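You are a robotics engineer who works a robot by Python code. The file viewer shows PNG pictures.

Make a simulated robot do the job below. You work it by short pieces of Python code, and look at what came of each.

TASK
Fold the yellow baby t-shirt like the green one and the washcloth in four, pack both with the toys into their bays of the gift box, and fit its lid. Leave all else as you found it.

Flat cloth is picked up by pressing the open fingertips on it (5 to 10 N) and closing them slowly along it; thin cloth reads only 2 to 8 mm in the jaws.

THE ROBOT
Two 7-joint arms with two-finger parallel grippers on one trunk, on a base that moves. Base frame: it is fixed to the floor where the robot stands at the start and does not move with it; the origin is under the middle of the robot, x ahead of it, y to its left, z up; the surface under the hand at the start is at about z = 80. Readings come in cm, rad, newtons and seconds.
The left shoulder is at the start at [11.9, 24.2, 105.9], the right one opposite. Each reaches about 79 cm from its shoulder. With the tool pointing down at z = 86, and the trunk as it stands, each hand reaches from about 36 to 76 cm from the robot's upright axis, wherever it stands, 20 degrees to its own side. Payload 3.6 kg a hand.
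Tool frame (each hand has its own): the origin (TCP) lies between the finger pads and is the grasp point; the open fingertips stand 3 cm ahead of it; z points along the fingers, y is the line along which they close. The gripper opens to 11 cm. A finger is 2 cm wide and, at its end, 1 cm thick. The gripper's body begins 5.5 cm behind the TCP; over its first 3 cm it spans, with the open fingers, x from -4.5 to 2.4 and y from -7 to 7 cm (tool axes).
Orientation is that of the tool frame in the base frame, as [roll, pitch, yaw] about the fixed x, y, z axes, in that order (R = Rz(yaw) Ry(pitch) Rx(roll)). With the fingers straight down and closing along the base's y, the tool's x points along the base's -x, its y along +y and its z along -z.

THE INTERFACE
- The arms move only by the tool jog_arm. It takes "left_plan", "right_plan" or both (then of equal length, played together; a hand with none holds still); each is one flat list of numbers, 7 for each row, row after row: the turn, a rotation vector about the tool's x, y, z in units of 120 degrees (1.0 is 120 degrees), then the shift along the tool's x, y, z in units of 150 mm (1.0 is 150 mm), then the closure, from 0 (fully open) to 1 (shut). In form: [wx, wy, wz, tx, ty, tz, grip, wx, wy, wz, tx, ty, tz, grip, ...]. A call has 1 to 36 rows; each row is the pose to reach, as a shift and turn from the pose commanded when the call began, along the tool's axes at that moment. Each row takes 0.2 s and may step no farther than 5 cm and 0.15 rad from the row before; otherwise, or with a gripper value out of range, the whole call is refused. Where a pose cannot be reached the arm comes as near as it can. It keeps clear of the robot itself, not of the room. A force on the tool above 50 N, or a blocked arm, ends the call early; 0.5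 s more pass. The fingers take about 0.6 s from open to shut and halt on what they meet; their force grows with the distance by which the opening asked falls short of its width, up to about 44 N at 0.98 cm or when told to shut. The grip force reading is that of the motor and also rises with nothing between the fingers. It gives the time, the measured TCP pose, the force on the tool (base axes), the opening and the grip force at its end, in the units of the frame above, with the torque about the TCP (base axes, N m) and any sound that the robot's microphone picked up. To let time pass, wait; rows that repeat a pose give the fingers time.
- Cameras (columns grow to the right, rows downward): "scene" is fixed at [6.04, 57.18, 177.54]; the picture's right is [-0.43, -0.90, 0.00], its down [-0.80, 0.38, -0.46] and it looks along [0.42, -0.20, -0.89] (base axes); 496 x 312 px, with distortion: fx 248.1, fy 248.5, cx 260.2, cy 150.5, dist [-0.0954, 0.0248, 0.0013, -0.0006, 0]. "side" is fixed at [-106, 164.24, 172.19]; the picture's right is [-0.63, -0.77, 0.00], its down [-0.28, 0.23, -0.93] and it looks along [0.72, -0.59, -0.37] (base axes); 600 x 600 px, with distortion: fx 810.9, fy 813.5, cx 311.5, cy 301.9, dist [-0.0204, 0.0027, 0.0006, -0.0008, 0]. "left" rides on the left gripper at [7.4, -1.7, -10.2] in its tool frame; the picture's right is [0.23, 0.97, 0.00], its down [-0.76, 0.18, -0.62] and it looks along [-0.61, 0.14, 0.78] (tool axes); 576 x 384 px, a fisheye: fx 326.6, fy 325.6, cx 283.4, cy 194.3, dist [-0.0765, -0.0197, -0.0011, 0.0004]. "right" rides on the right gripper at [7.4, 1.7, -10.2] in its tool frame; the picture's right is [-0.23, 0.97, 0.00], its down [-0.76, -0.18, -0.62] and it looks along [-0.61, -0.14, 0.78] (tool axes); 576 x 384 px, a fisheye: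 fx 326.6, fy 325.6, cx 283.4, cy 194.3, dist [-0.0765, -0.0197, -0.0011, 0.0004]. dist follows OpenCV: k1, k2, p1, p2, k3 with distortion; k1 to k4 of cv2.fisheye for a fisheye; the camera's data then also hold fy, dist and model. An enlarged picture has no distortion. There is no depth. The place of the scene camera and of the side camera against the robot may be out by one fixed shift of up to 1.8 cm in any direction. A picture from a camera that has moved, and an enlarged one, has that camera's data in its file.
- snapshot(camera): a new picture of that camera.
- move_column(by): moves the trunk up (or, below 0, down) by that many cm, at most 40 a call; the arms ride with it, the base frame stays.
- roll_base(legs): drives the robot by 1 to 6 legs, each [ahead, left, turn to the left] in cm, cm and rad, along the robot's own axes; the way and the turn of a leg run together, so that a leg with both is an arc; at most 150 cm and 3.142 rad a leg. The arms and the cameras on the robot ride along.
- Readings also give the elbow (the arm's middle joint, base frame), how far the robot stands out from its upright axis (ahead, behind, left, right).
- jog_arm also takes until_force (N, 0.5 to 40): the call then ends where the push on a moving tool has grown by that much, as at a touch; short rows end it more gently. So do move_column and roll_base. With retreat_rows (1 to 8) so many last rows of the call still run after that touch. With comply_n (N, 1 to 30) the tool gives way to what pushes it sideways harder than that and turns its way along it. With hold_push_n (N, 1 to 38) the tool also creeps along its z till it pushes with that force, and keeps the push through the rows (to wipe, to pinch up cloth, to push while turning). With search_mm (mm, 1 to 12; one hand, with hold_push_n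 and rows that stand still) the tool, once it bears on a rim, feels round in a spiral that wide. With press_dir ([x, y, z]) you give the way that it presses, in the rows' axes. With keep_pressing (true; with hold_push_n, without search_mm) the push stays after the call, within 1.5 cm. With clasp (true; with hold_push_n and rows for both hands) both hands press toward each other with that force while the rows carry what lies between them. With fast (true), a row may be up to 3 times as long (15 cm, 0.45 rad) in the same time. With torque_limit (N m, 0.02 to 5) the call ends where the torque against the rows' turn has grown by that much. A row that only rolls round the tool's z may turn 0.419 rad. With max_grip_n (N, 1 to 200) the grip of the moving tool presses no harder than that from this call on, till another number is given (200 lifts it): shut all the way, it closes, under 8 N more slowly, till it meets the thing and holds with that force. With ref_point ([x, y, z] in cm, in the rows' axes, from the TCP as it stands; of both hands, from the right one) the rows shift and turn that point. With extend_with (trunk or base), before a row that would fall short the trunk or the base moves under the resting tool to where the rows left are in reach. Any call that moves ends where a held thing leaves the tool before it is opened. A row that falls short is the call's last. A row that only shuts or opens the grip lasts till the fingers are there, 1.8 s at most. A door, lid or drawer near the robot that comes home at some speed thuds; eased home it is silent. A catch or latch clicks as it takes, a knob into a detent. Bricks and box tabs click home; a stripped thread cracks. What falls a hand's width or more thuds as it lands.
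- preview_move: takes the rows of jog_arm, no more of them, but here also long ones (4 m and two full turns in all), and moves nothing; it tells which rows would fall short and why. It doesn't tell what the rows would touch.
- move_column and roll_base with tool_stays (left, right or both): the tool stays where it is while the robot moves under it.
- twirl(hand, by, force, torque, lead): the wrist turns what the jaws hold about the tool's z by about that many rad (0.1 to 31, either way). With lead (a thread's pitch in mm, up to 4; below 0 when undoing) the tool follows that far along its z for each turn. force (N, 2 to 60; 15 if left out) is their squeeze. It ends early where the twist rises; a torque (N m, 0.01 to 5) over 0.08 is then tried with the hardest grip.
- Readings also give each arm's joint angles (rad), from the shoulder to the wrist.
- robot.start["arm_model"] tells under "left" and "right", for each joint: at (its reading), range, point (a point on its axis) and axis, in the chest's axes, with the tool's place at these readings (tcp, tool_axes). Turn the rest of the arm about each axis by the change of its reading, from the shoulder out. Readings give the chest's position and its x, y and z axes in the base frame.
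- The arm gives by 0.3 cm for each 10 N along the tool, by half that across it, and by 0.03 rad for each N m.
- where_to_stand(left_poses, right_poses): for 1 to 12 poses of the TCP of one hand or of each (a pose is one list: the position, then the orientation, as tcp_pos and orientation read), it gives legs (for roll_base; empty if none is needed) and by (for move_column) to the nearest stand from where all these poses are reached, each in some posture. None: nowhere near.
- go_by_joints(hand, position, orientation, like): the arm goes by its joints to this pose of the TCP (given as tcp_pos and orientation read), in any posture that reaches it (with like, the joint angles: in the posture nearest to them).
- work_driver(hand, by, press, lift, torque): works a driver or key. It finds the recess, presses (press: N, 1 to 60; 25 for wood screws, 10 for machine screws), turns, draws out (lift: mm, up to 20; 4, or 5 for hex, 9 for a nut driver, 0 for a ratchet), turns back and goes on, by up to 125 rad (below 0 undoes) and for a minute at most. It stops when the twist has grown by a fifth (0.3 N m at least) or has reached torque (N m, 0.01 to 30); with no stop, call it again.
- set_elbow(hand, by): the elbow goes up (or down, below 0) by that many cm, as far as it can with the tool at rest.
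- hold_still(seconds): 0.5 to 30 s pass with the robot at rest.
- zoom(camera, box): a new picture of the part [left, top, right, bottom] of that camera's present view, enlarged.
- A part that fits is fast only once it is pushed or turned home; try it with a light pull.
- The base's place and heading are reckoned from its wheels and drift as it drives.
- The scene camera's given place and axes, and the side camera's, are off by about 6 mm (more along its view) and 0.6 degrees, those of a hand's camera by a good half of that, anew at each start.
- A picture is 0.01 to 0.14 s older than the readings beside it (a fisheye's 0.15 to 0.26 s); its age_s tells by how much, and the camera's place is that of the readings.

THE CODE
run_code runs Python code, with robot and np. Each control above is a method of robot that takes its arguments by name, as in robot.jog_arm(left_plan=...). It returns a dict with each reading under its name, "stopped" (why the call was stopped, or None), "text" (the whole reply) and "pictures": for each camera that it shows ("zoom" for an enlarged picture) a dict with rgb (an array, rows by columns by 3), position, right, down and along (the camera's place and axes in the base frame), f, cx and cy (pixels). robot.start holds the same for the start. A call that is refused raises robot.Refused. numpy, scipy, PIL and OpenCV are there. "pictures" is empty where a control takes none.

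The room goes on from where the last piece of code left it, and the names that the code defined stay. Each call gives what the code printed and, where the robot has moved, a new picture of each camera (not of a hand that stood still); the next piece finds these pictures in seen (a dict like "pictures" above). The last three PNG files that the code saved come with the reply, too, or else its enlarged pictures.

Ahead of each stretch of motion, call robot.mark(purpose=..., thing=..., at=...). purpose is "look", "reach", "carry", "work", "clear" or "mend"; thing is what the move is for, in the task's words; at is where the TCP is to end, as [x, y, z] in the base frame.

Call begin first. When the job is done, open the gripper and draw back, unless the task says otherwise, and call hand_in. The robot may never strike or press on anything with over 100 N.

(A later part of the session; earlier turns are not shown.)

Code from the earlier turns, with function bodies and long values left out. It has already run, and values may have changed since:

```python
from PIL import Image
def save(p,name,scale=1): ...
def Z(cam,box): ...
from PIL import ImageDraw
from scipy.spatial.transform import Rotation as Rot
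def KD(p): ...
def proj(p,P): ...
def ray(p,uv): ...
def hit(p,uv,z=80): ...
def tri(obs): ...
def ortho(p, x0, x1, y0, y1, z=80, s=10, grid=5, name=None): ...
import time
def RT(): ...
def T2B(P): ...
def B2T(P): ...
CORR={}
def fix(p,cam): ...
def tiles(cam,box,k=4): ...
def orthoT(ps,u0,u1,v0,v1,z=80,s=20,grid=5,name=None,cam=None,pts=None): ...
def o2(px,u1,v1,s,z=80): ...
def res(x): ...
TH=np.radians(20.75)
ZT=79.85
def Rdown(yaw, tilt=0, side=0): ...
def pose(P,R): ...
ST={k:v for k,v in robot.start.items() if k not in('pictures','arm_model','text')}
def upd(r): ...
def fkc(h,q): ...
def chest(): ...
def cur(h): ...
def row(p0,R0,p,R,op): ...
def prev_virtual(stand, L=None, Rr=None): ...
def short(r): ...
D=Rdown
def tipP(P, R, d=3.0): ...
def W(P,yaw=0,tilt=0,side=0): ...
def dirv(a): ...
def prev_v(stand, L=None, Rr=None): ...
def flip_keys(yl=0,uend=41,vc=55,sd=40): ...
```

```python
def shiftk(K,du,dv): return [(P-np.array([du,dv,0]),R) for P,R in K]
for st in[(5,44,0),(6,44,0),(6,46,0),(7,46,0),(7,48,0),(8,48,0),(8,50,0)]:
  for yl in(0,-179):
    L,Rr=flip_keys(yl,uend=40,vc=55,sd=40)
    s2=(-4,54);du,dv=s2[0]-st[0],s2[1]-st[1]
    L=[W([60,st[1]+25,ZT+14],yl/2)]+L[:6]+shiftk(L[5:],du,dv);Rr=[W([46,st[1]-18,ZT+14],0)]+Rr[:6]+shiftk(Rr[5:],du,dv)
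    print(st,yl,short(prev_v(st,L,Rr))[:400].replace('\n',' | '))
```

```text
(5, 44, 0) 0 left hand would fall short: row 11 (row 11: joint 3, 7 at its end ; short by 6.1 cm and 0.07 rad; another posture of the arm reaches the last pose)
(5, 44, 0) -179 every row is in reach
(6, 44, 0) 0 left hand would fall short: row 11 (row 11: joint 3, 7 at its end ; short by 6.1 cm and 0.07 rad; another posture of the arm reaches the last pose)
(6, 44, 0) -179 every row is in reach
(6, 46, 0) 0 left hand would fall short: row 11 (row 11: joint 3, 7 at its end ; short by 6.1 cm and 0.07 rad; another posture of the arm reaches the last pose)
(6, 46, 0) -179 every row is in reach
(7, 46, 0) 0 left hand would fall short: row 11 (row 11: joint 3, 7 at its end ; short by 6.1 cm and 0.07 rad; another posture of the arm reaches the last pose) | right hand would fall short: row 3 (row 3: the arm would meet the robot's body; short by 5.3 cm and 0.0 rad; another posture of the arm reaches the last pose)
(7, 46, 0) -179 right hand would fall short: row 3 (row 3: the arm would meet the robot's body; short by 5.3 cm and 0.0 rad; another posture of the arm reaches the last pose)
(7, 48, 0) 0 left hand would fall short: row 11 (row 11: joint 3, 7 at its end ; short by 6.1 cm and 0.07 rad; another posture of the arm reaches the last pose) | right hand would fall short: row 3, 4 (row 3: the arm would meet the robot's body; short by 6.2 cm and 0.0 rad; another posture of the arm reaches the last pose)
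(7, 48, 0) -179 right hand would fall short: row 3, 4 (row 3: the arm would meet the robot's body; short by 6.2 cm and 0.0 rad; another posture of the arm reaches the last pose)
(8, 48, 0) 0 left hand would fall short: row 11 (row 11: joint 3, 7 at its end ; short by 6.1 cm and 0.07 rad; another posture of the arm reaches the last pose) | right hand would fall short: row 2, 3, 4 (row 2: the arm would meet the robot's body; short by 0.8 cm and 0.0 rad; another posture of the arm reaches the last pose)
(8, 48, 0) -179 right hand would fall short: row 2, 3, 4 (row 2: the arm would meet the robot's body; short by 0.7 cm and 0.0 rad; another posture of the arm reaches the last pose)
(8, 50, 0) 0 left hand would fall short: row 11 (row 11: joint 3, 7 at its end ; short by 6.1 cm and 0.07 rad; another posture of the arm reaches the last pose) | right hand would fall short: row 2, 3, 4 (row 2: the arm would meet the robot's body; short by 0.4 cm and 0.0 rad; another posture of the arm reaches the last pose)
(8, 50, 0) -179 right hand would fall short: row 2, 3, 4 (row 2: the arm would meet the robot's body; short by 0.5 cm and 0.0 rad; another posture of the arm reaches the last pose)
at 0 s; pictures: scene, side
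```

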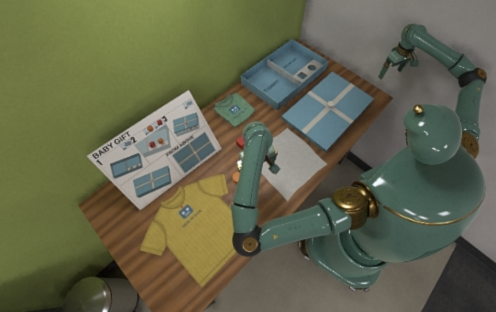

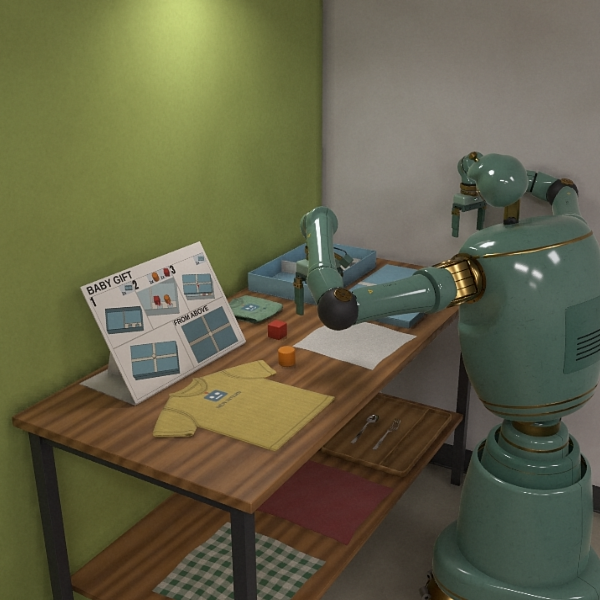

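```python
from scipy.interpolate import PchipInterpolator
OW=[Rot.identity(),np.zeros(3)]   # odometry frame -> true world
def o2w(p): return OW[0].apply(p)+OW[1]
def w2o(p): return OW[0].inv().apply(np.array(p)-OW[1])
def fix(p,cam):
    if cam is None: return p
    q=dict(p)
    if cam in('left','right'):
        q['position']=o2w(np.array(p['position']))
        for k in('right','down','along'): q[k]=OW[0].apply(np.array(p[k]))
        return q
    dp,dr=CORR[cam];R=Rot.from_rotvec(dr)
    q['position']=np.array(p['position'])+dp
    for k in('right','down','along'): q[k]=R.apply(np.array(p[k]))
    return q
def stand():
    bx,by,bh=ST['robot x, y, heading'];P=B2T(o2w([bx,by,0]));return np.array([P[0],P[1],np.degrees(bh+OW[0].as_rotvec()[2]-TH)])
def leg_to(u,v,hd=0):
    s=stand();w=np.radians(hd-s[2]);d=Rot.from_euler('z',-np.radians(s[2])).apply([u-s[0],v-s[1],0])[:2]
    V=np.eye(2) if abs(w)<1e-4 else np.array([[np.sin(w),-(1-np.cos(w))],[1-np.cos(w),np.sin(w)]])/w
    return [float(a) for a in np.r_[np.linalg.solve(V,d),w]]
def tipnow(h):
    p,R=cur(h);return B2T(o2w(p+R.apply([0,0,3])))
def show(r=None):
    if r is not None and r.get('stopped'): print('STOPPED:',r['stopped'])
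    if r is not None:
        for k in r:
            if k not in robot.start and k not in('pictures',): print(k,':',r[k])
    for h in('left','right'):
        print(h,'tip',tipnow(h),'F',B2T(ST[h+'_force']),'open',ST[h+'_opening'],'gf',ST[h+'_grasp_force'],'q',np.array(ST[h+'_joint angles']),'elb',B2T(o2w(ST[h+'_elbow'])))
    print('t',ST['time'],'stand',stand(),'chest',B2T(o2w(ST['chest position'])),ST['trunk travel left (down, up)'])
def at(P,R=None):
    P=np.array(P,float) if R is None else tipP(P,R)
    return [round(float(a),1) for a in w2o(T2B(P))]
lg=leg_to(5.5,44,0);print(lg)
robot.mark(purpose='reach',thing='yellow baby t-shirt',at=at([70.8,46.4,ZT+3]))
r=upd(robot.roll_base(legs=[lg]));show(r)
```

```text
[-2.6423137651721533, 44.16696279373895, 0.3621558197888234]
left tip [45.23 86.13 95.  ] F [ 0.28 -0.11  0.  ] open 11.0 gf 0.0 q [ 1.33  1.48 -0.63  2.11  2.8  -2.56  1.67] elb [ 22.31  99.75 105.7 ]
right tip [61.93  9.49 96.1 ] F [ 0.19 -0.07  0.2 ] open 11.0 gf 0.2 q [ 2.18  0.96 -1.65  1.53  2.52 -2.21  1.35] elb [ 36.67  -3.42 112.08]
t 3.3 stand [ 5.51 44.78  0.33] chest [ 15.55  44.73 106.4 ] [-17.7, 58.6]
at 3 s; pictures: scene, right, left, side
```

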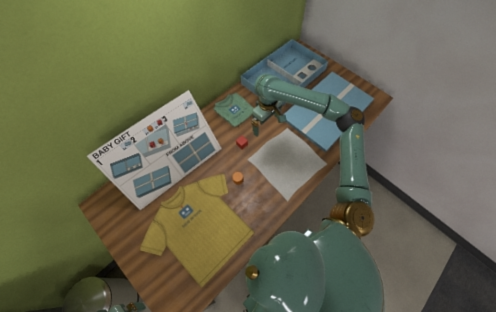

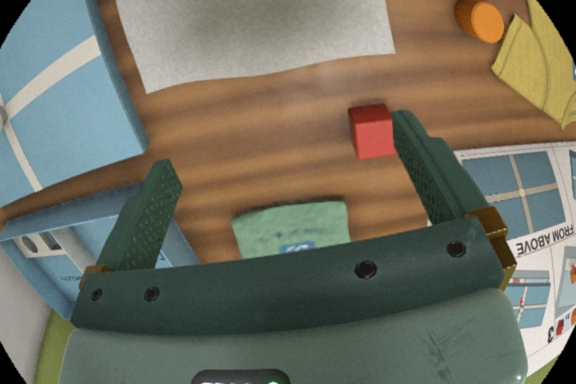

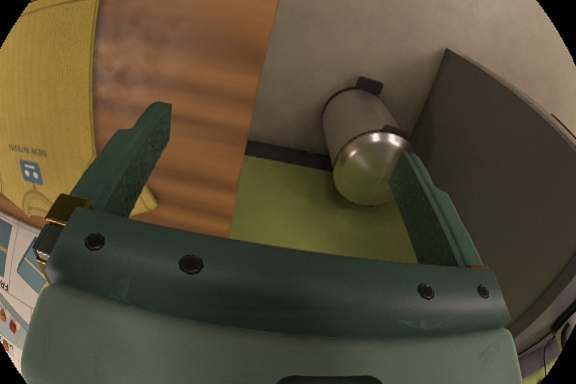

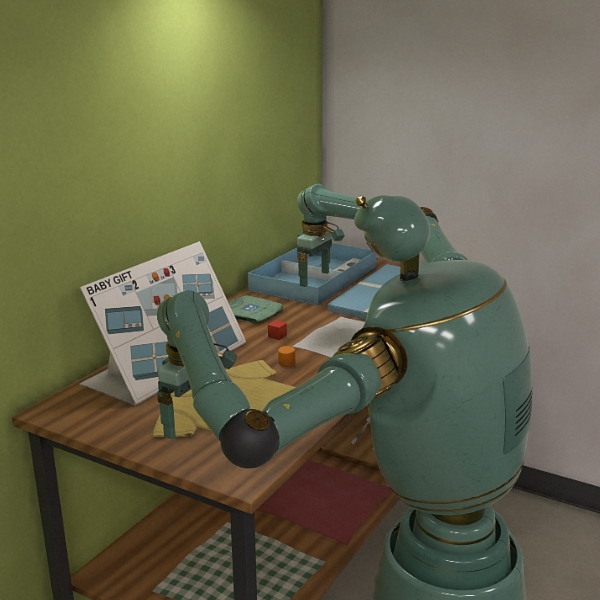

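```python
pl=fix(seen['left'],'left')
for z in(0,40,80): print(z,B2T(hit(pl,[[447,50],[412,140],[560,140]],z)))
TS1=tiles('scene',[130,30,400,300],5)
orthoT(TS1,30,100,-15,85,z=ZT+.15,s=15,name='a.png',cam='scene')
TLa=tiles('left',[0,0,300,260],2.2);TRa=tiles('right',[100,0,576,260],2.2)
orthoT(TLa,30,85,35,90,z=ZT+.15,s=15,name='b.png',cam='left');orthoT(TRa,35,100,-15,60,z=ZT+.15,s=15,name='c.png',cam='right');
```

```text
0 [[ 41.37 146.05   0.  ]
 [ 82.19 146.52  -0.  ]
 [ 48.84 242.38   0.  ]]
40 [[ 40.08 123.29  40.  ]
 [ 65.8  123.58  40.  ]
 [ 44.79 184.    40.  ]]
80 [[ 38.78 100.52  80.  ]
 [ 49.41 100.64  80.  ]
 [ 40.73 125.61  80.  ]]
at 3 s; pictures: a.png, b.png, c.png
```

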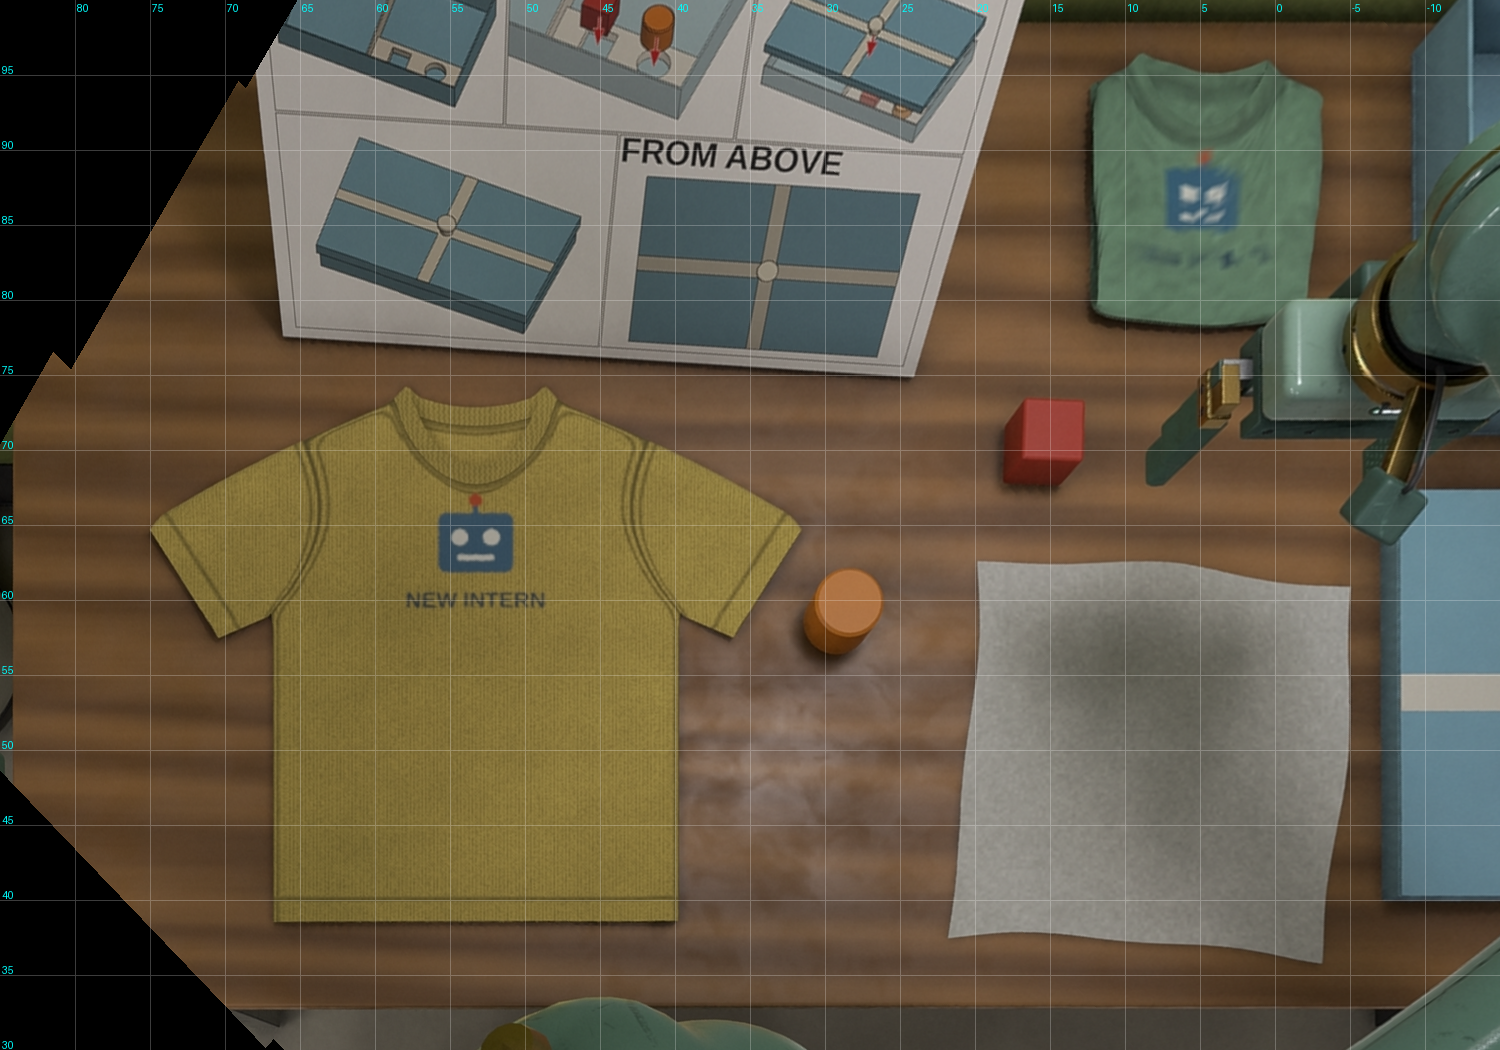

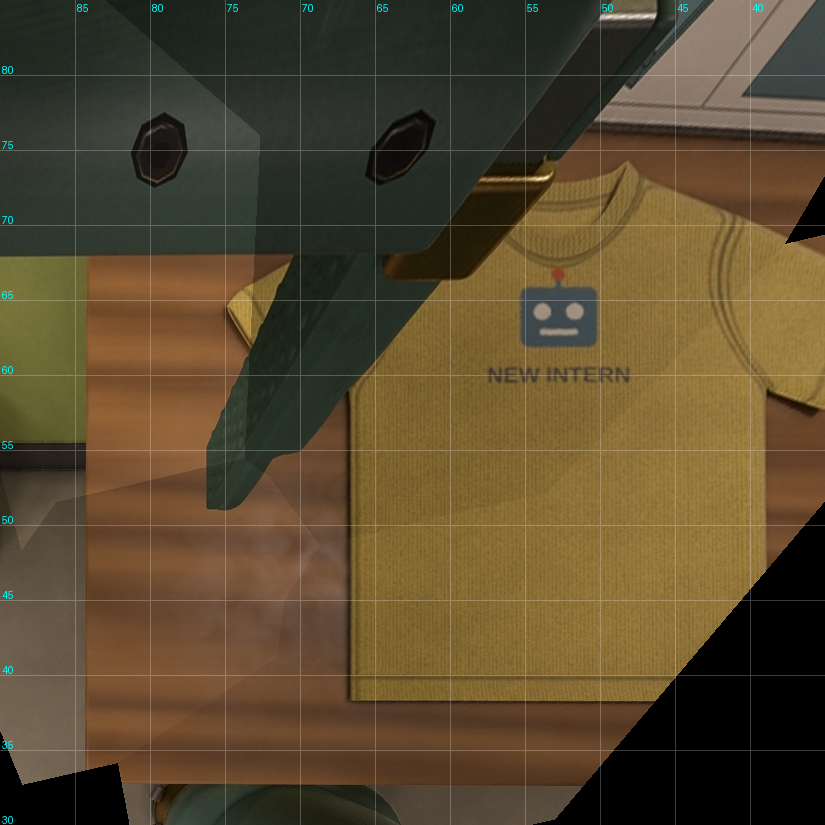

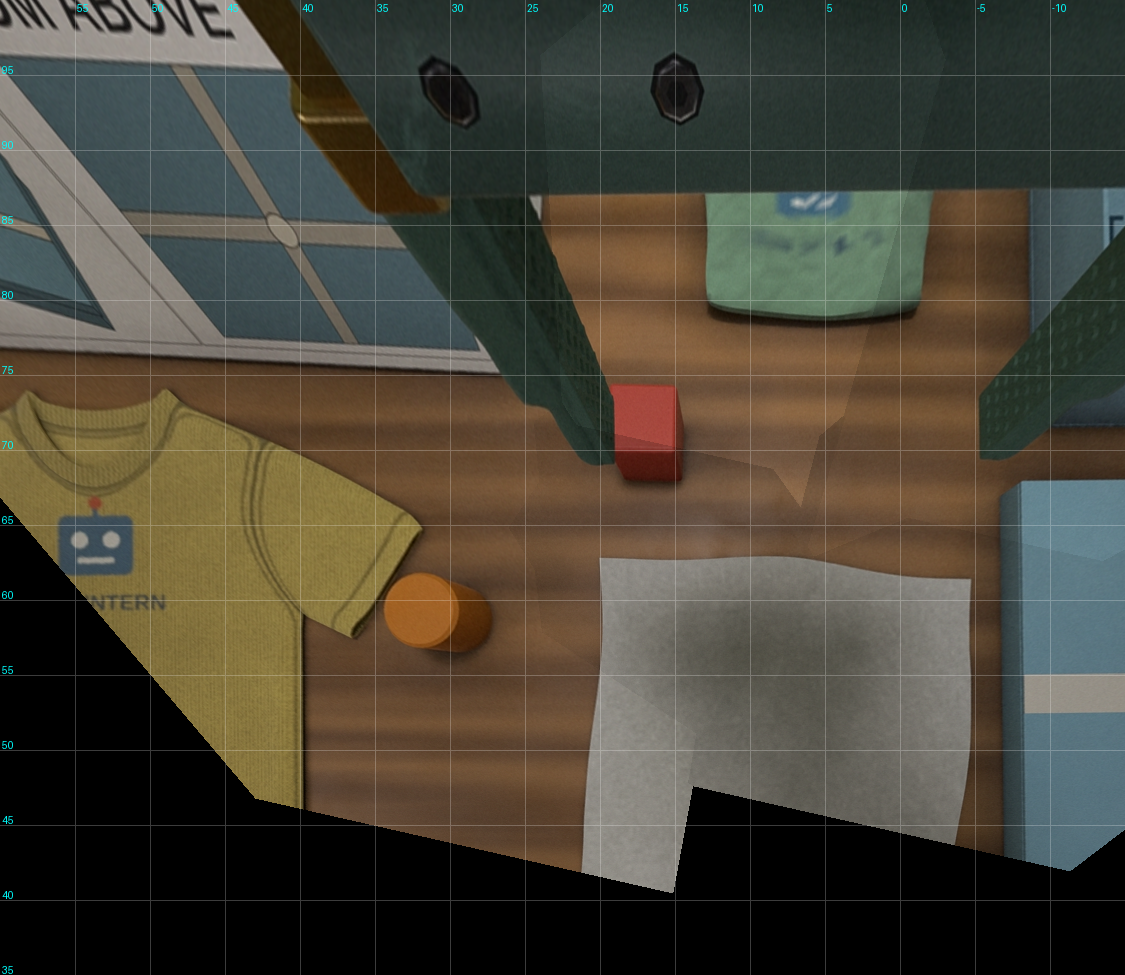

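```python
YAW={'left':0.,'right':0.};OPEN={'left':11.,'right':11.}
FL=Rot.from_matrix(np.diag([-1.,1,-1]))
def keynow(h):
    p,R=cur(h);M=FL.inv()*Rot.from_euler('z',-TH)*OW[0]*R
    a,b,c=np.degrees(M.as_euler('ZYX'));yaw=-a;yaw+=360*np.round((YAW[h]-yaw)/360)
    t=tipnow(h);return np.array([t[0],t[1],t[2]-ZT,yaw,-b,c,OPEN[h]])
def key2pose(k):
    R=D(k[3],k[4],k[5]);P=tipP([k[0],k[1],k[2]+ZT],R)
    return w2o(T2B(P)),OW[0].inv()*R
def sample(keys,speed=3.0,rot=0.12,dop=1.6,ease=True,nmin=2):
    # keys: {hand: [key,...]} of equal length, from the present pose on
    K={h:np.array([keynow(h)]+[list(k) for k in ks],float) for h,ks in keys.items()}
    n=len(next(iter(K.values())));seg=np.zeros(n-1)
    for h,A in K.items():
        ps=[key2pose(k) for k in A]
        for i in range(n-1):
            seg[i]=max(seg[i],np.linalg.norm(ps[i+1][0]-ps[i][0])/speed,np.linalg.norm(A[i+1,:3]-A[i,:3])/speed,np.radians(np.linalg.norm(A[i+1,3:6]-A[i,3:6]))/rot,abs(A[i+1,6]-A[i,6])/dop,0.05)
    s=np.r_[0,np.cumsum(seg)];fine=np.linspace(0,s[-1],400);out={}
    Fk={h:PchipInterpolator(s,A)(fine) for h,A in K.items()}
    d=np.zeros(399)
    for h,A in Fk.items():
        ps=[key2pose(k) for k in A];P=np.array([p for p,_ in ps]);Rs=Rot.concatenate([r for _,r in ps])
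        d=np.maximum(d,np.maximum.reduce([np.linalg.norm(np.diff(P,axis=0),axis=1)/speed,np.linalg.norm(np.diff(A[:,:3],axis=0),axis=1)/speed,(Rs[:-1].inv()*Rs[1:]).magnitude()/rot,np.abs(np.diff(A[:,6]))/dop]))
    L=np.r_[0,np.cumsum(d+1e-9)];N=max(nmin,int(np.ceil(L[-1]+(1.2 if ease else 0))))
    w=np.ones(N)
    if ease and N>=4: w[0]=.55;w[-1]=.4;w[-2]=.85
    tt=np.cumsum(w)/w.sum()*L[-1]
    for h,A in Fk.items(): out[h]=np.stack([np.interp(tt,L,A[:,j]) for j in range(7)],1)
    return out
def plans(S,i0=0,i1=None):
    kw={}
    for h,A in S.items():
        p0,R0=cur(h);rows=[]
        for k in A[i0:i1]: p,R=key2pose(k);rows+=row(p0,R0,p,R,k[6])
        kw[h+'_plan']=[float(a) for a in rows]
    return kw
def check(S):
    N=len(next(iter(S.values())));idx=np.unique(np.linspace(0,N-1,min(N,36)).round().astype(int))
    r=robot.preview_move(**plans({h:A[idx] for h,A in S.items()}));t=short(r);print('rows',N,'|',t);return t.startswith('every row')
def play(S,**kw):
    N=len(next(iter(S.values())));nc=int(np.ceil(N/36));cuts=np.linspace(0,N,nc+1).round().astype(int)
    for a,b in zip(cuts[:-1],cuts[1:]):
        r=upd(robot.jog_arm(**plans(S,a,b),**kw))
        for h,A in S.items(): YAW[h]=A[b-1,3];OPEN[h]=A[b-1,6]
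        if r['stopped']: break
    show(r);return r
def go(L=None,R=None,force=False,kw={},**sk):
    S=sample({h:k for h,k in(('left',L),('right',R)) if k is not None},**sk)
    if check(S) or force: return play(S,**kw)
    print('NOT MOVED')
def atk(k): return [round(float(a),1) for a in key2pose(k)[0]]
print(keynow('left'),keynow('right'))
L=[[60,66,14,-90,0,0,7],[70.6,48,8,-172,0,0,4.6],[70.6,46.4,4,-180,0,0,4.6]]
R=[[48,28,14,0,0,0,7],[40.3,44.5,8,0,0,0,4.6],[40.2,46.5,4,0,0,0,4.6]]
robot.mark(purpose='reach',thing='yellow baby t-shirt',at=atk(L[-1]))
r=go(L,R,speed=4,rot=.14)
```

```text
[45.23 86.13 15.15 -0.15 -0.29  0.49 11.  ] [61.93  9.49 16.25  0.6  -0.    0.32 11.  ]
rows 24 | every row is in reach
left joints allow a turn about the tool's z of : [1.396, -4.712]
right joints allow a turn about the tool's z of : [1.571, -6.109]
left tip [70.6  46.4  83.98] F [ 0.02 -0.22  0.  ] open 4.7 gf 0.1 q [ 1.62 -0.1  -0.95  0.8   1.78 -2.31 -1.56] elb [ 47.79  63.48 100.3 ]
right tip [40.18 46.51 83.9 ] F [ 0.28 -0.11  0.1 ] open 4.76 gf 0.0 q [ 2.11  0.12 -1.76  2.12  2.17 -1.55  2.42] elb [ 47.96  19.58 113.11]
t 9.2 stand [ 5.51 44.75  0.33] chest [ 15.62  44.65 106.24] [-17.7, 58.6]
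at 9 s; pictures: scene, right, left, side
```

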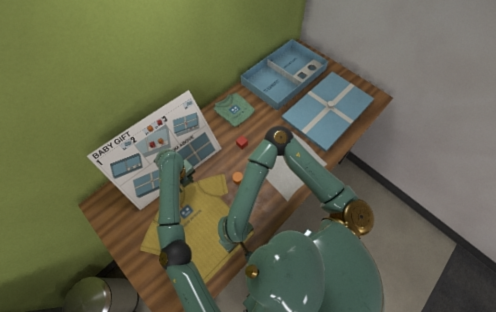

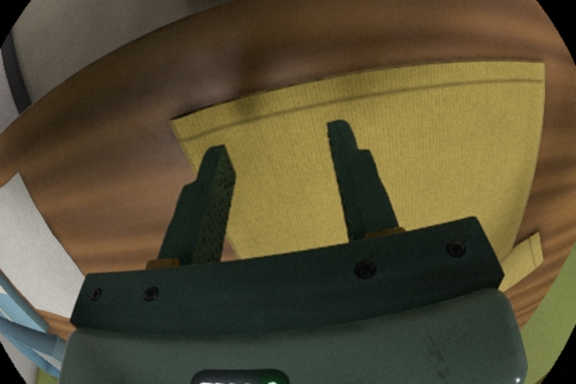

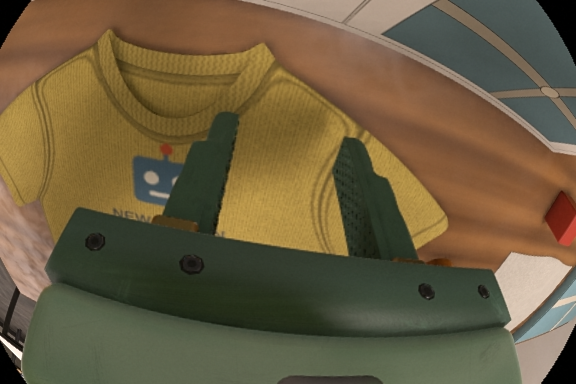

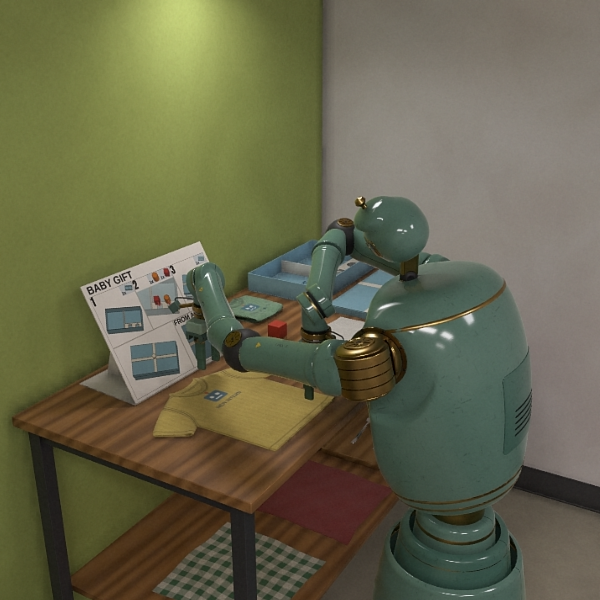

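```python
def tipcorners(h,op=None):
    p,R=cur(h);op=ST[h+'_opening'] if op is None else op
    return [B2T(o2w(p+R.apply([x,s*(op/2+y),3]))) for x in(-1,1) for s in(-1,1) for y in(0,1)]
def handview(h,half=10,z=ZT+.2,s=35,name=None,p=None,c=None,grid=2):
    p=robot.snapshot(camera=h)['pictures'][h] if p is None else p
    t=tipnow(h) if c is None else c
    return orthoT(p,t[0]-half,t[0]+half,t[1]-half,t[1]+half,z=z,s=s,grid=grid,cam=h,name=name,pts=tipcorners(h))
a=handview('left',p=seen['left']);b=handview('right',p=seen['right'])
save(np.hstack([a,b]),'a.png')
def overlay(h,p):
    im=Image.fromarray(p['rgb']).resize((1152,768),Image.LANCZOS);d=ImageDraw.Draw(im)
    for q in proj(fix(p,h),T2B(np.array(tipcorners(h))))*2+.5: d.ellipse([q[0]-2,q[1]-2,q[0]+2,q[1]+2],fill=(255,0,255))
    return np.array(im)[150:500,300:900]
save(np.hstack([overlay('left',seen['left']),overlay('right',seen['right'])]),'b.png')
```

```text
at 9 s; pictures: a.png, b.png
```

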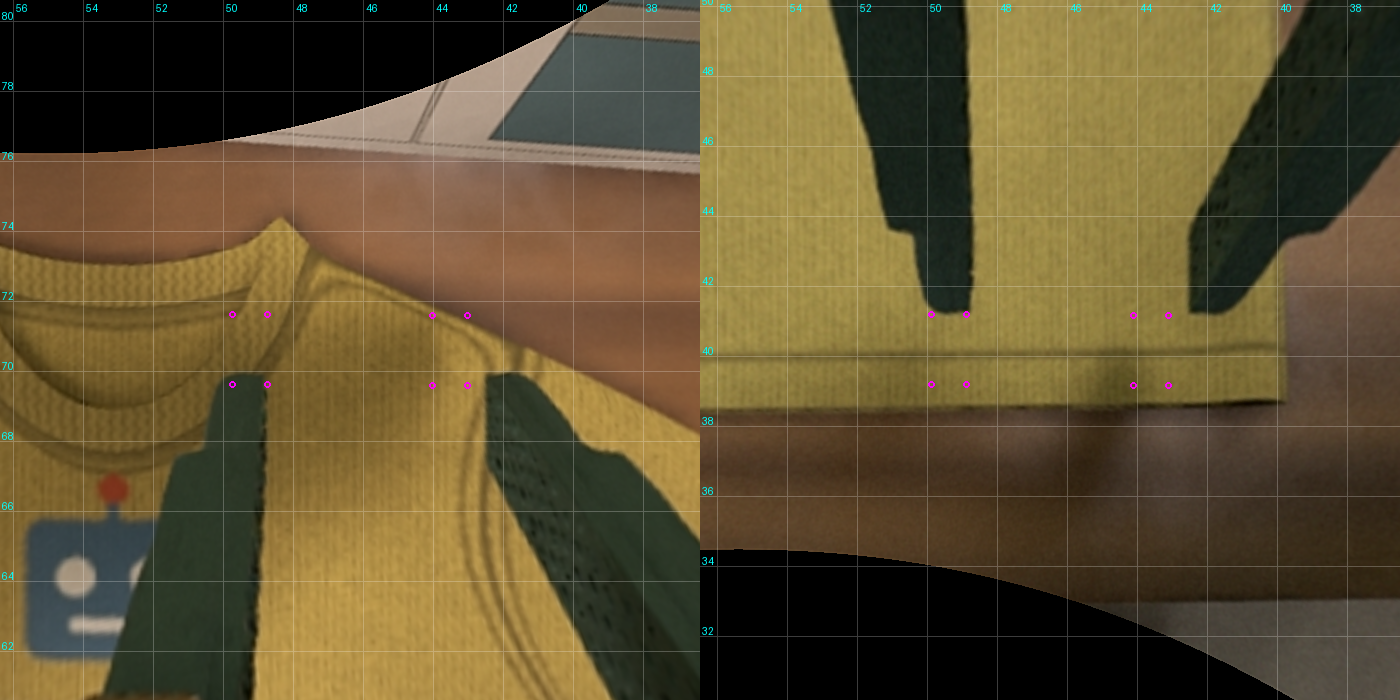

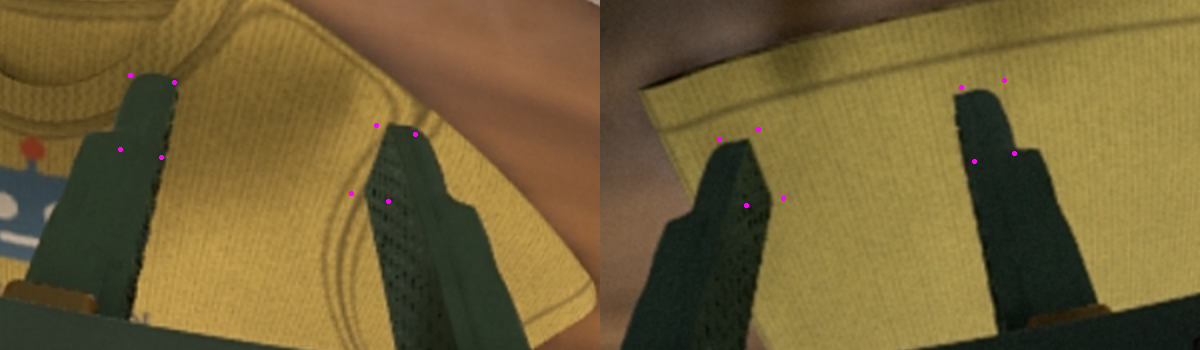

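```python
def stillrows(ops): return [float(a) for o in ops for a in [0,0,0,0,0,0,np.clip(1-o/11,0,1)]]
L=[[70.3,46.15,1.0,-180,0,0,4.6]];R=[[40.1,46.45,1.0,0,0,0,4.6]]
robot.mark(purpose='reach',thing='yellow baby t-shirt',at=atk(L[-1]))
r=go(L,R,speed=1.5)
r=upd(robot.jog_arm(left_plan=stillrows([4.6]*5),right_plan=stillrows([4.6]*5),hold_push_n=7));show(r)
```

```text
rows 4 | every row is in reach
left joints allow a turn about the tool's z of : [1.396, -4.712]
right joints allow a turn about the tool's z of : [1.571, -6.109]
left tip [70.23 46.16 80.83] F [0.39 0.17 0.3 ] open 4.7 gf 0.1 q [ 1.56 -0.1  -0.96  0.8   1.7  -2.23 -1.62] elb [47.38 63.53 98.6 ]
right tip [40.17 46.47 80.82] F [ 0.12 -0.26 -0.1 ] open 4.76 gf 0.0 q [ 2.02  0.11 -1.81  2.11  2.06 -1.54  2.43] elb [ 48.36  19.87 110.5 ]
t 10.4 stand [ 5.52 44.75  0.33] chest [ 15.56  44.66 106.4 ] [-17.7, 58.6]
left_mean force : [-0.19, 0.09, 4.19]
right_mean force : [0.65, 0.11, 4.09]
left joints allow a turn about the tool's z of : [1.222, -4.712]
right joints allow a turn about the tool's z of : [1.571, -6.109]
left tip [70.21 46.08 80.13] F [ 0.78 -0.19  5.6 ] open 4.4 gf 0.2 q [ 1.56 -0.11 -0.96  0.77  1.68 -2.21 -1.65] elb [47.23 63.16 98.49]
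right tip [40.16 46.48 80.24] F [0.49 0.45 7.2 ] open 4.65 gf 0.0 q [ 2.01  0.11 -1.82  2.11  2.04 -1.54  2.43] elb [ 48.46  19.81 110.11]
t 12.4 stand [ 5.52 44.75  0.33] chest [ 15.47  44.64 106.41] [-17.7, 58.6]
at 12 s; pictures: scene, right, left, side
```

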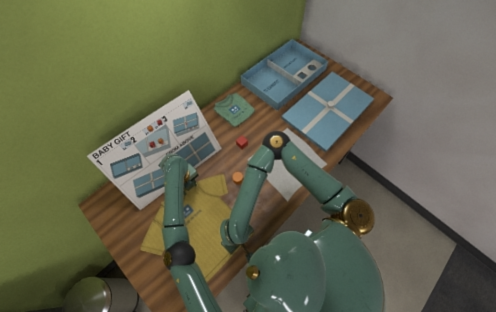

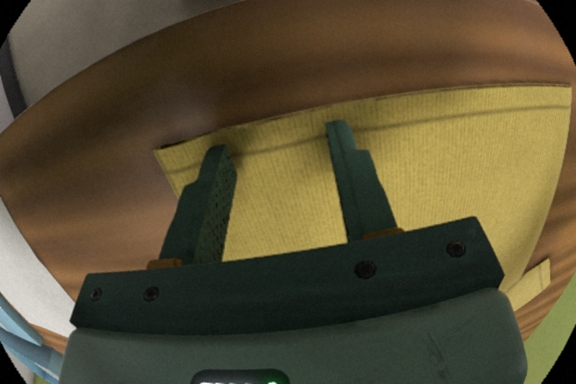

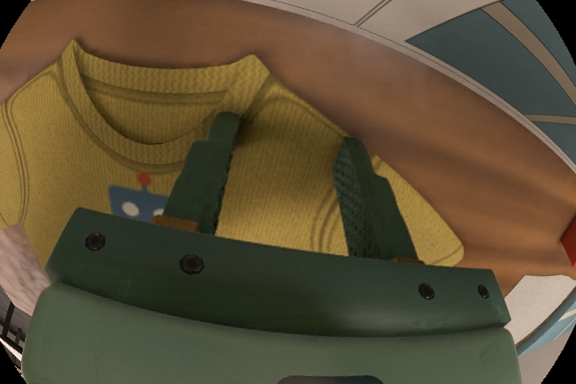

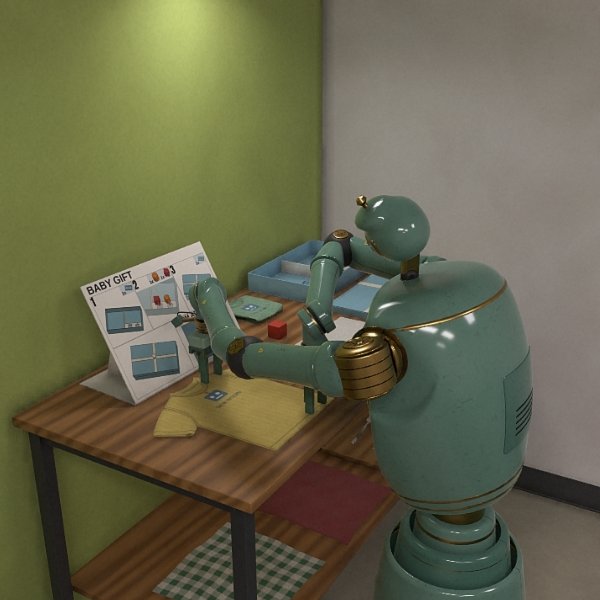

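```python
t0=time.time()
ops=list(np.linspace(4.6,0,11)[1:])+[0]
r=upd(robot.jog_arm(left_plan=stillrows(ops),right_plan=stillrows(ops),hold_push_n=7));OPEN.update(left=0,right=0);show(r)
print(time.time()-t0)
save(Z('right',[150,30,420,210]),'a.png',1.5);save(Z('left',[150,20,420,200]),'b.png',1.5);save(Z('side',[250,360,350,460]),'c.png',1.3)
```

```text
left_mean force : [-0.56, 0.37, 7.04]
right_mean force : [0.81, -0.39, 6.91]
left joints allow a turn about the tool's z of : [1.222, -4.712]
right joints allow a turn about the tool's z of : [1.571, -6.109]
left tip [70.23 46.07 80.13] F [-1.13  0.96  6.8 ] open 0.53 gf 4.7 q [ 1.55 -0.1  -0.96  0.78  1.68 -2.21 -1.64] elb [47.28 63.26 98.3 ]
right tip [40.08 46.52 80.23] F [ 0.31 -1.72  6.6 ] open 0.45 gf 10.0 q [ 2.02  0.11 -1.83  2.12  2.03 -1.52  2.43] elb [ 48.43  20.02 110.42]
t 39.5 stand [ 5.51 44.75  0.33] chest [ 15.44  44.64 106.42] [-17.7, 58.6]
103.96498394012451
at 40 s; pictures: scene, right, left, side, a.png, b.png, c.png
```

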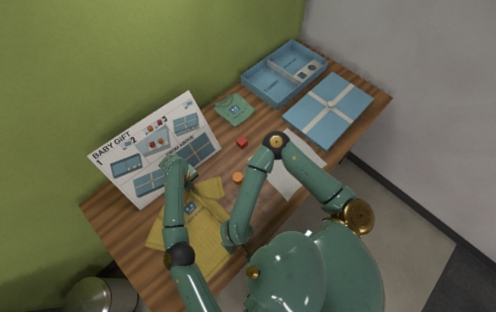

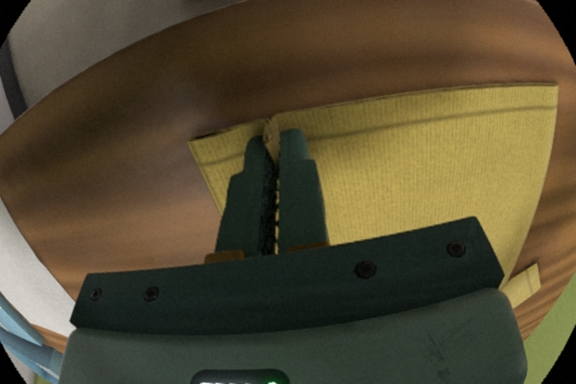

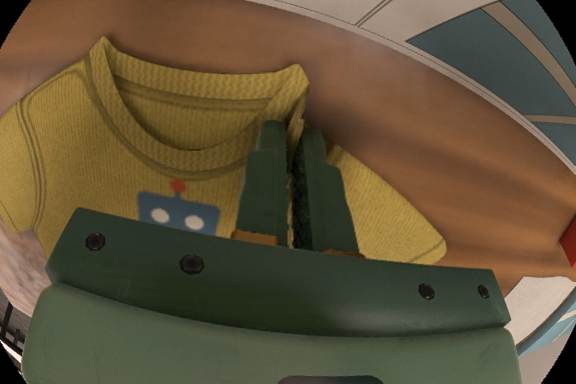

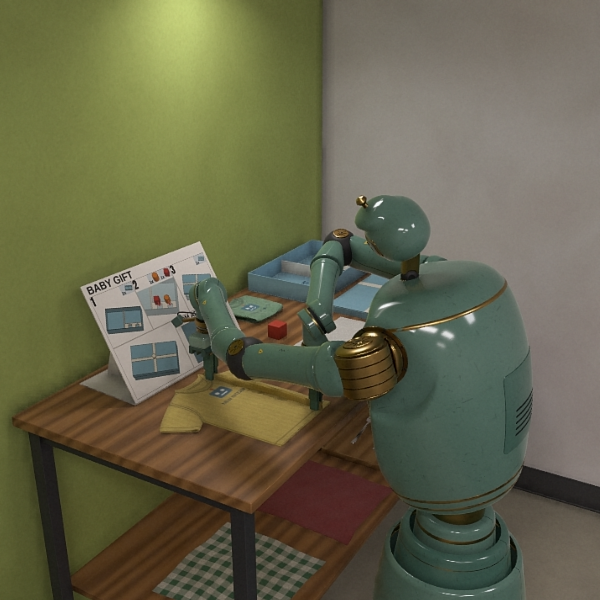

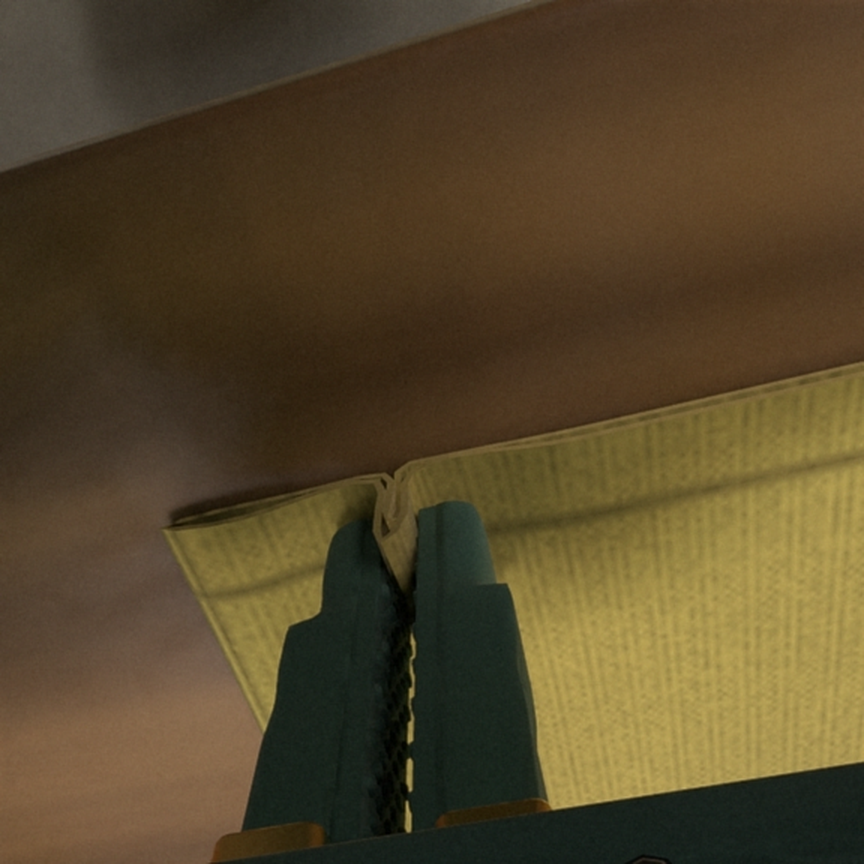

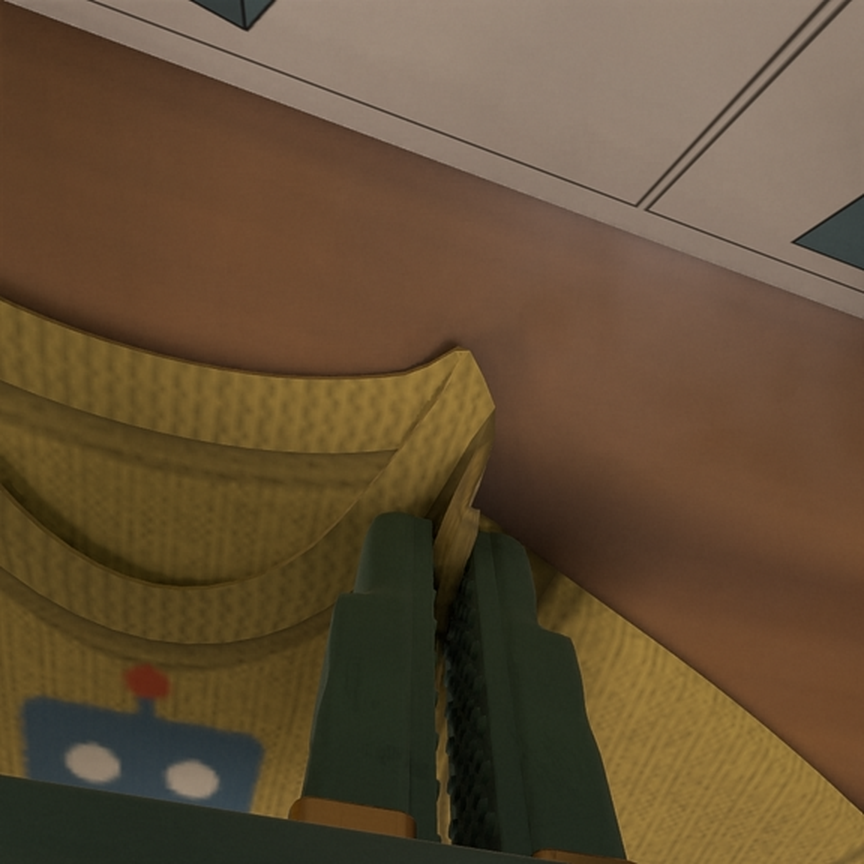

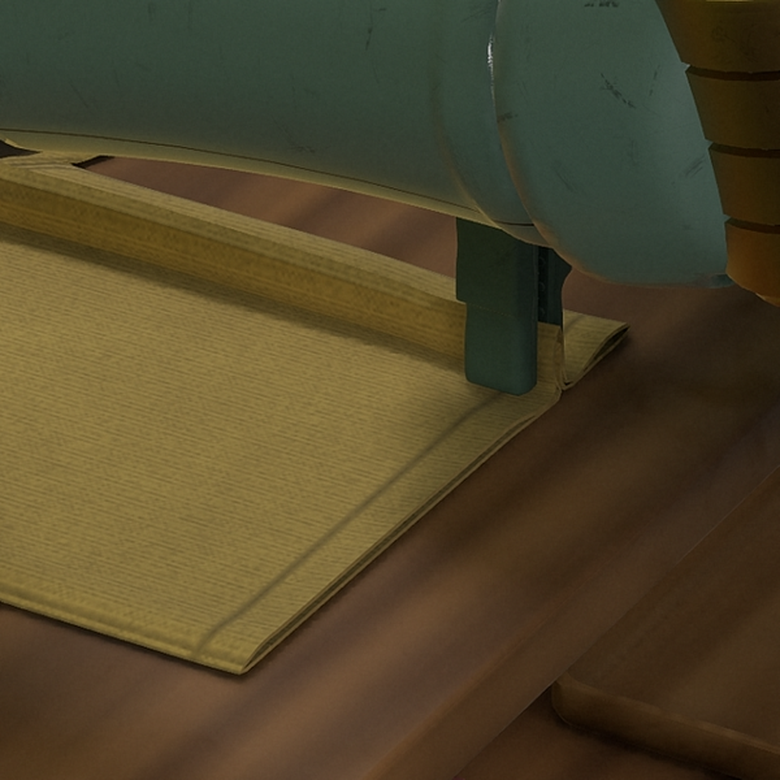

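```python
HL=15.1
def pairkey(u,v,z,ph,s,op=0,hl=None):
    hl=HL if hl is None else hl
    a=dirv(ph)
    return [u+a[0]*hl,v+a[1]*hl,z,ph-180,0,-s,op],[u-a[0]*hl,v-a[1]*hl,z,ph,0,s,op]
def pairs(lst):
    K=[pairkey(*k) for k in lst];return [k[0] for k in K],[k[1] for k in K]
full=[(55.2,46.4,4,0,0),(55.3,46.8,11,4,0),(57.5,48.5,19,25,10),(63,51,26,58,25),(68,53,29.5,90,40)]
L,R=pairs(full);check(sample({'left':L,'right':R}))
L,R=pairs(full[:2])
robot.mark(purpose='work',thing='yellow baby t-shirt',at=atk(L[-1]))
t0=time.time();r=go(L,R,speed=2.0);print(time.time()-t0)
save(Z('right',[150,30,420,210]),'a.png',1.3);save(Z('side',[150,300,350,480]),'c.png',1.5)
```

```text
rows 20 | every row is in reach
rows 7 | every row is in reach
left joints allow a turn about the tool's z of : [1.745, -4.887]
right joints allow a turn about the tool's z of : [1.571, -6.109]
left tip [70.45 47.94 90.44] F [-0.17  0.39 -0.2 ] open 0.36 gf 43.5 q [ 1.73 -0.06 -0.94  0.82  2.01 -2.51 -1.35] elb [ 48.29  64.57 103.81]
right tip [40.35 45.67 90.5 ] F [ 0.88 -0.23  0.  ] open 0.45 gf 10.0 q [ 2.23  0.18 -1.65  2.11  2.39 -1.65  2.31] elb [ 46.54  17.86 117.19]
t 41.4 stand [ 5.51 44.75  0.22] chest [ 15.6   44.64 106.34] [-17.7, 58.6]
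8.104066371917725
at 42 s; pictures: scene, right, left, side, a.png, c.png
```

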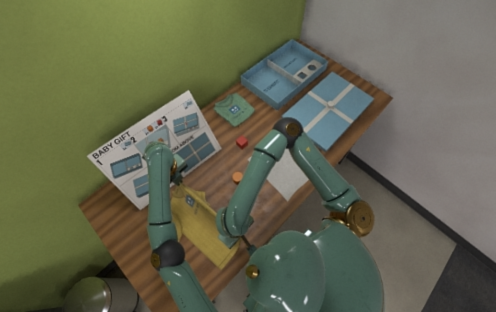

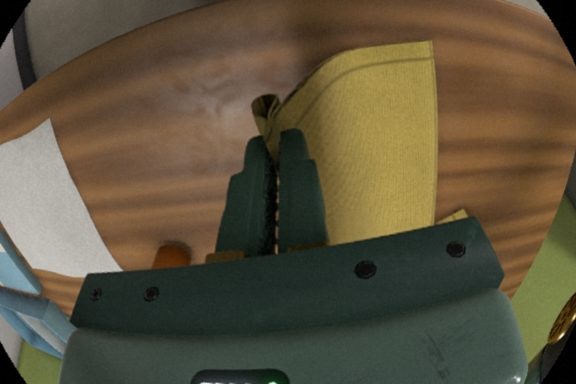

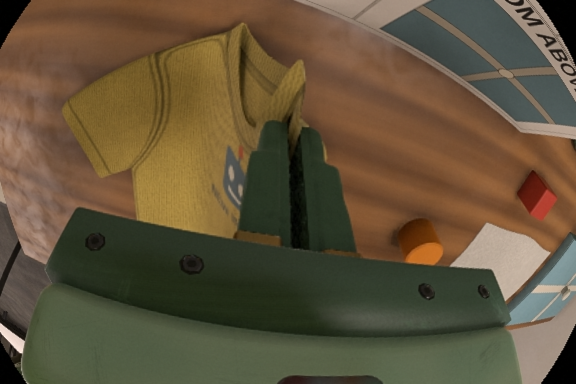

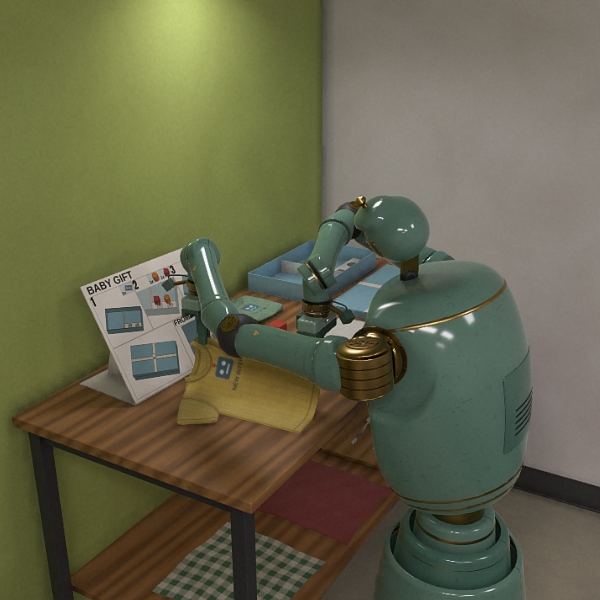

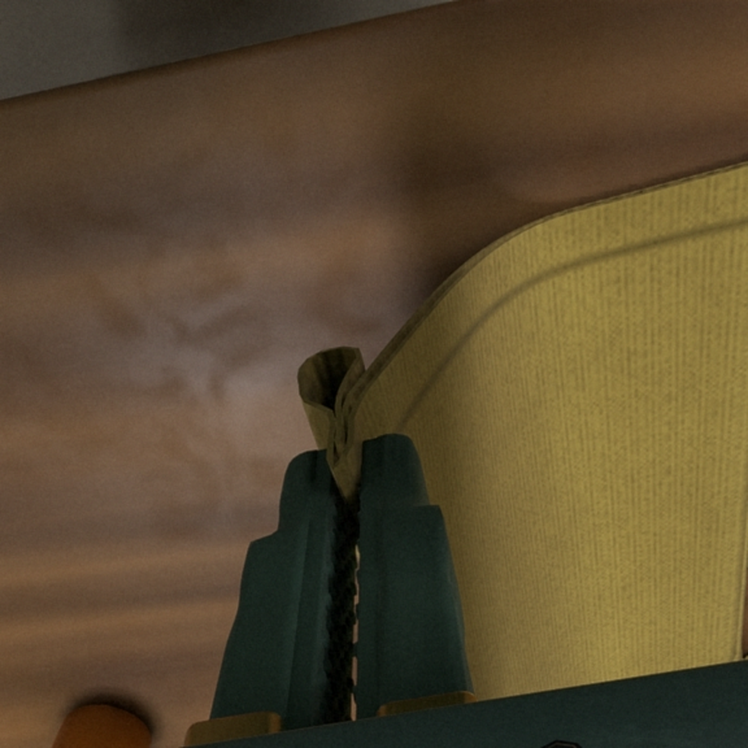

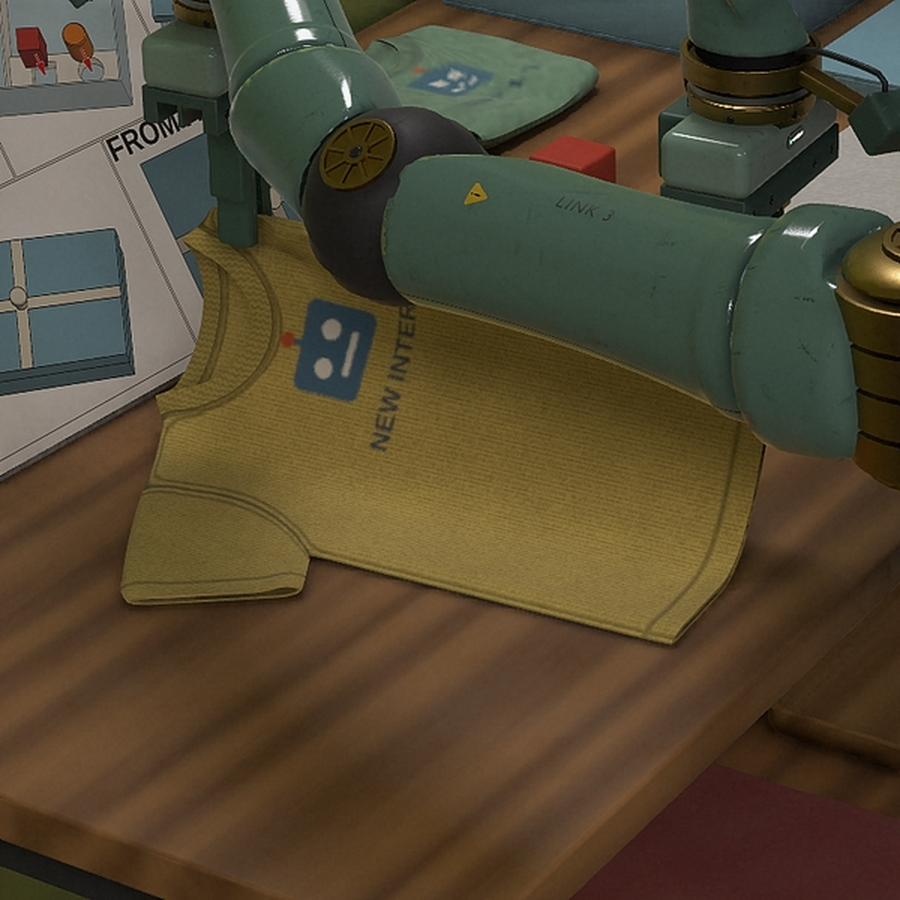

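```python
full=[(57.5,48.5,19,22,8),(63,51.5,26.5,56,25),(71,55,29.5,90,40)]
L,R=pairs(full)
robot.mark(purpose='work',thing='yellow baby t-shirt',at=atk(L[-1]))
r=go(L,R,speed=2.5,rot=.1)
save(Z('side',[120,230,370,480]),'c.png',1.5)
```

```text
rows 20 | every row is in reach
left joints allow a turn about the tool's z of : [3.142, -3.142]
right joints allow a turn about the tool's z of : [2.793, -3.491]
left tip [ 71.09  70.01 109.37] F [ 0.35 -1.63  1.4 ] open 0.36 gf 43.2 q [ 1.93  0.74 -1.    1.67  1.88 -2.15 -0.06] elb [ 41.87  87.96 109.38]
right tip [ 70.95  39.99 109.38] F [-0.08  1.21  0.5 ] open 0.42 gf 9.7 q [ 1.95  0.18 -1.01  1.47  1.8  -2.39  0.34] elb [ 48.28  17.34 110.39]
t 46.2 stand [ 5.51 44.75  0.22] chest [ 15.53  44.68 106.46] [-17.7, 58.6]
at 46 s; pictures: scene, right, left, side, c.png
```

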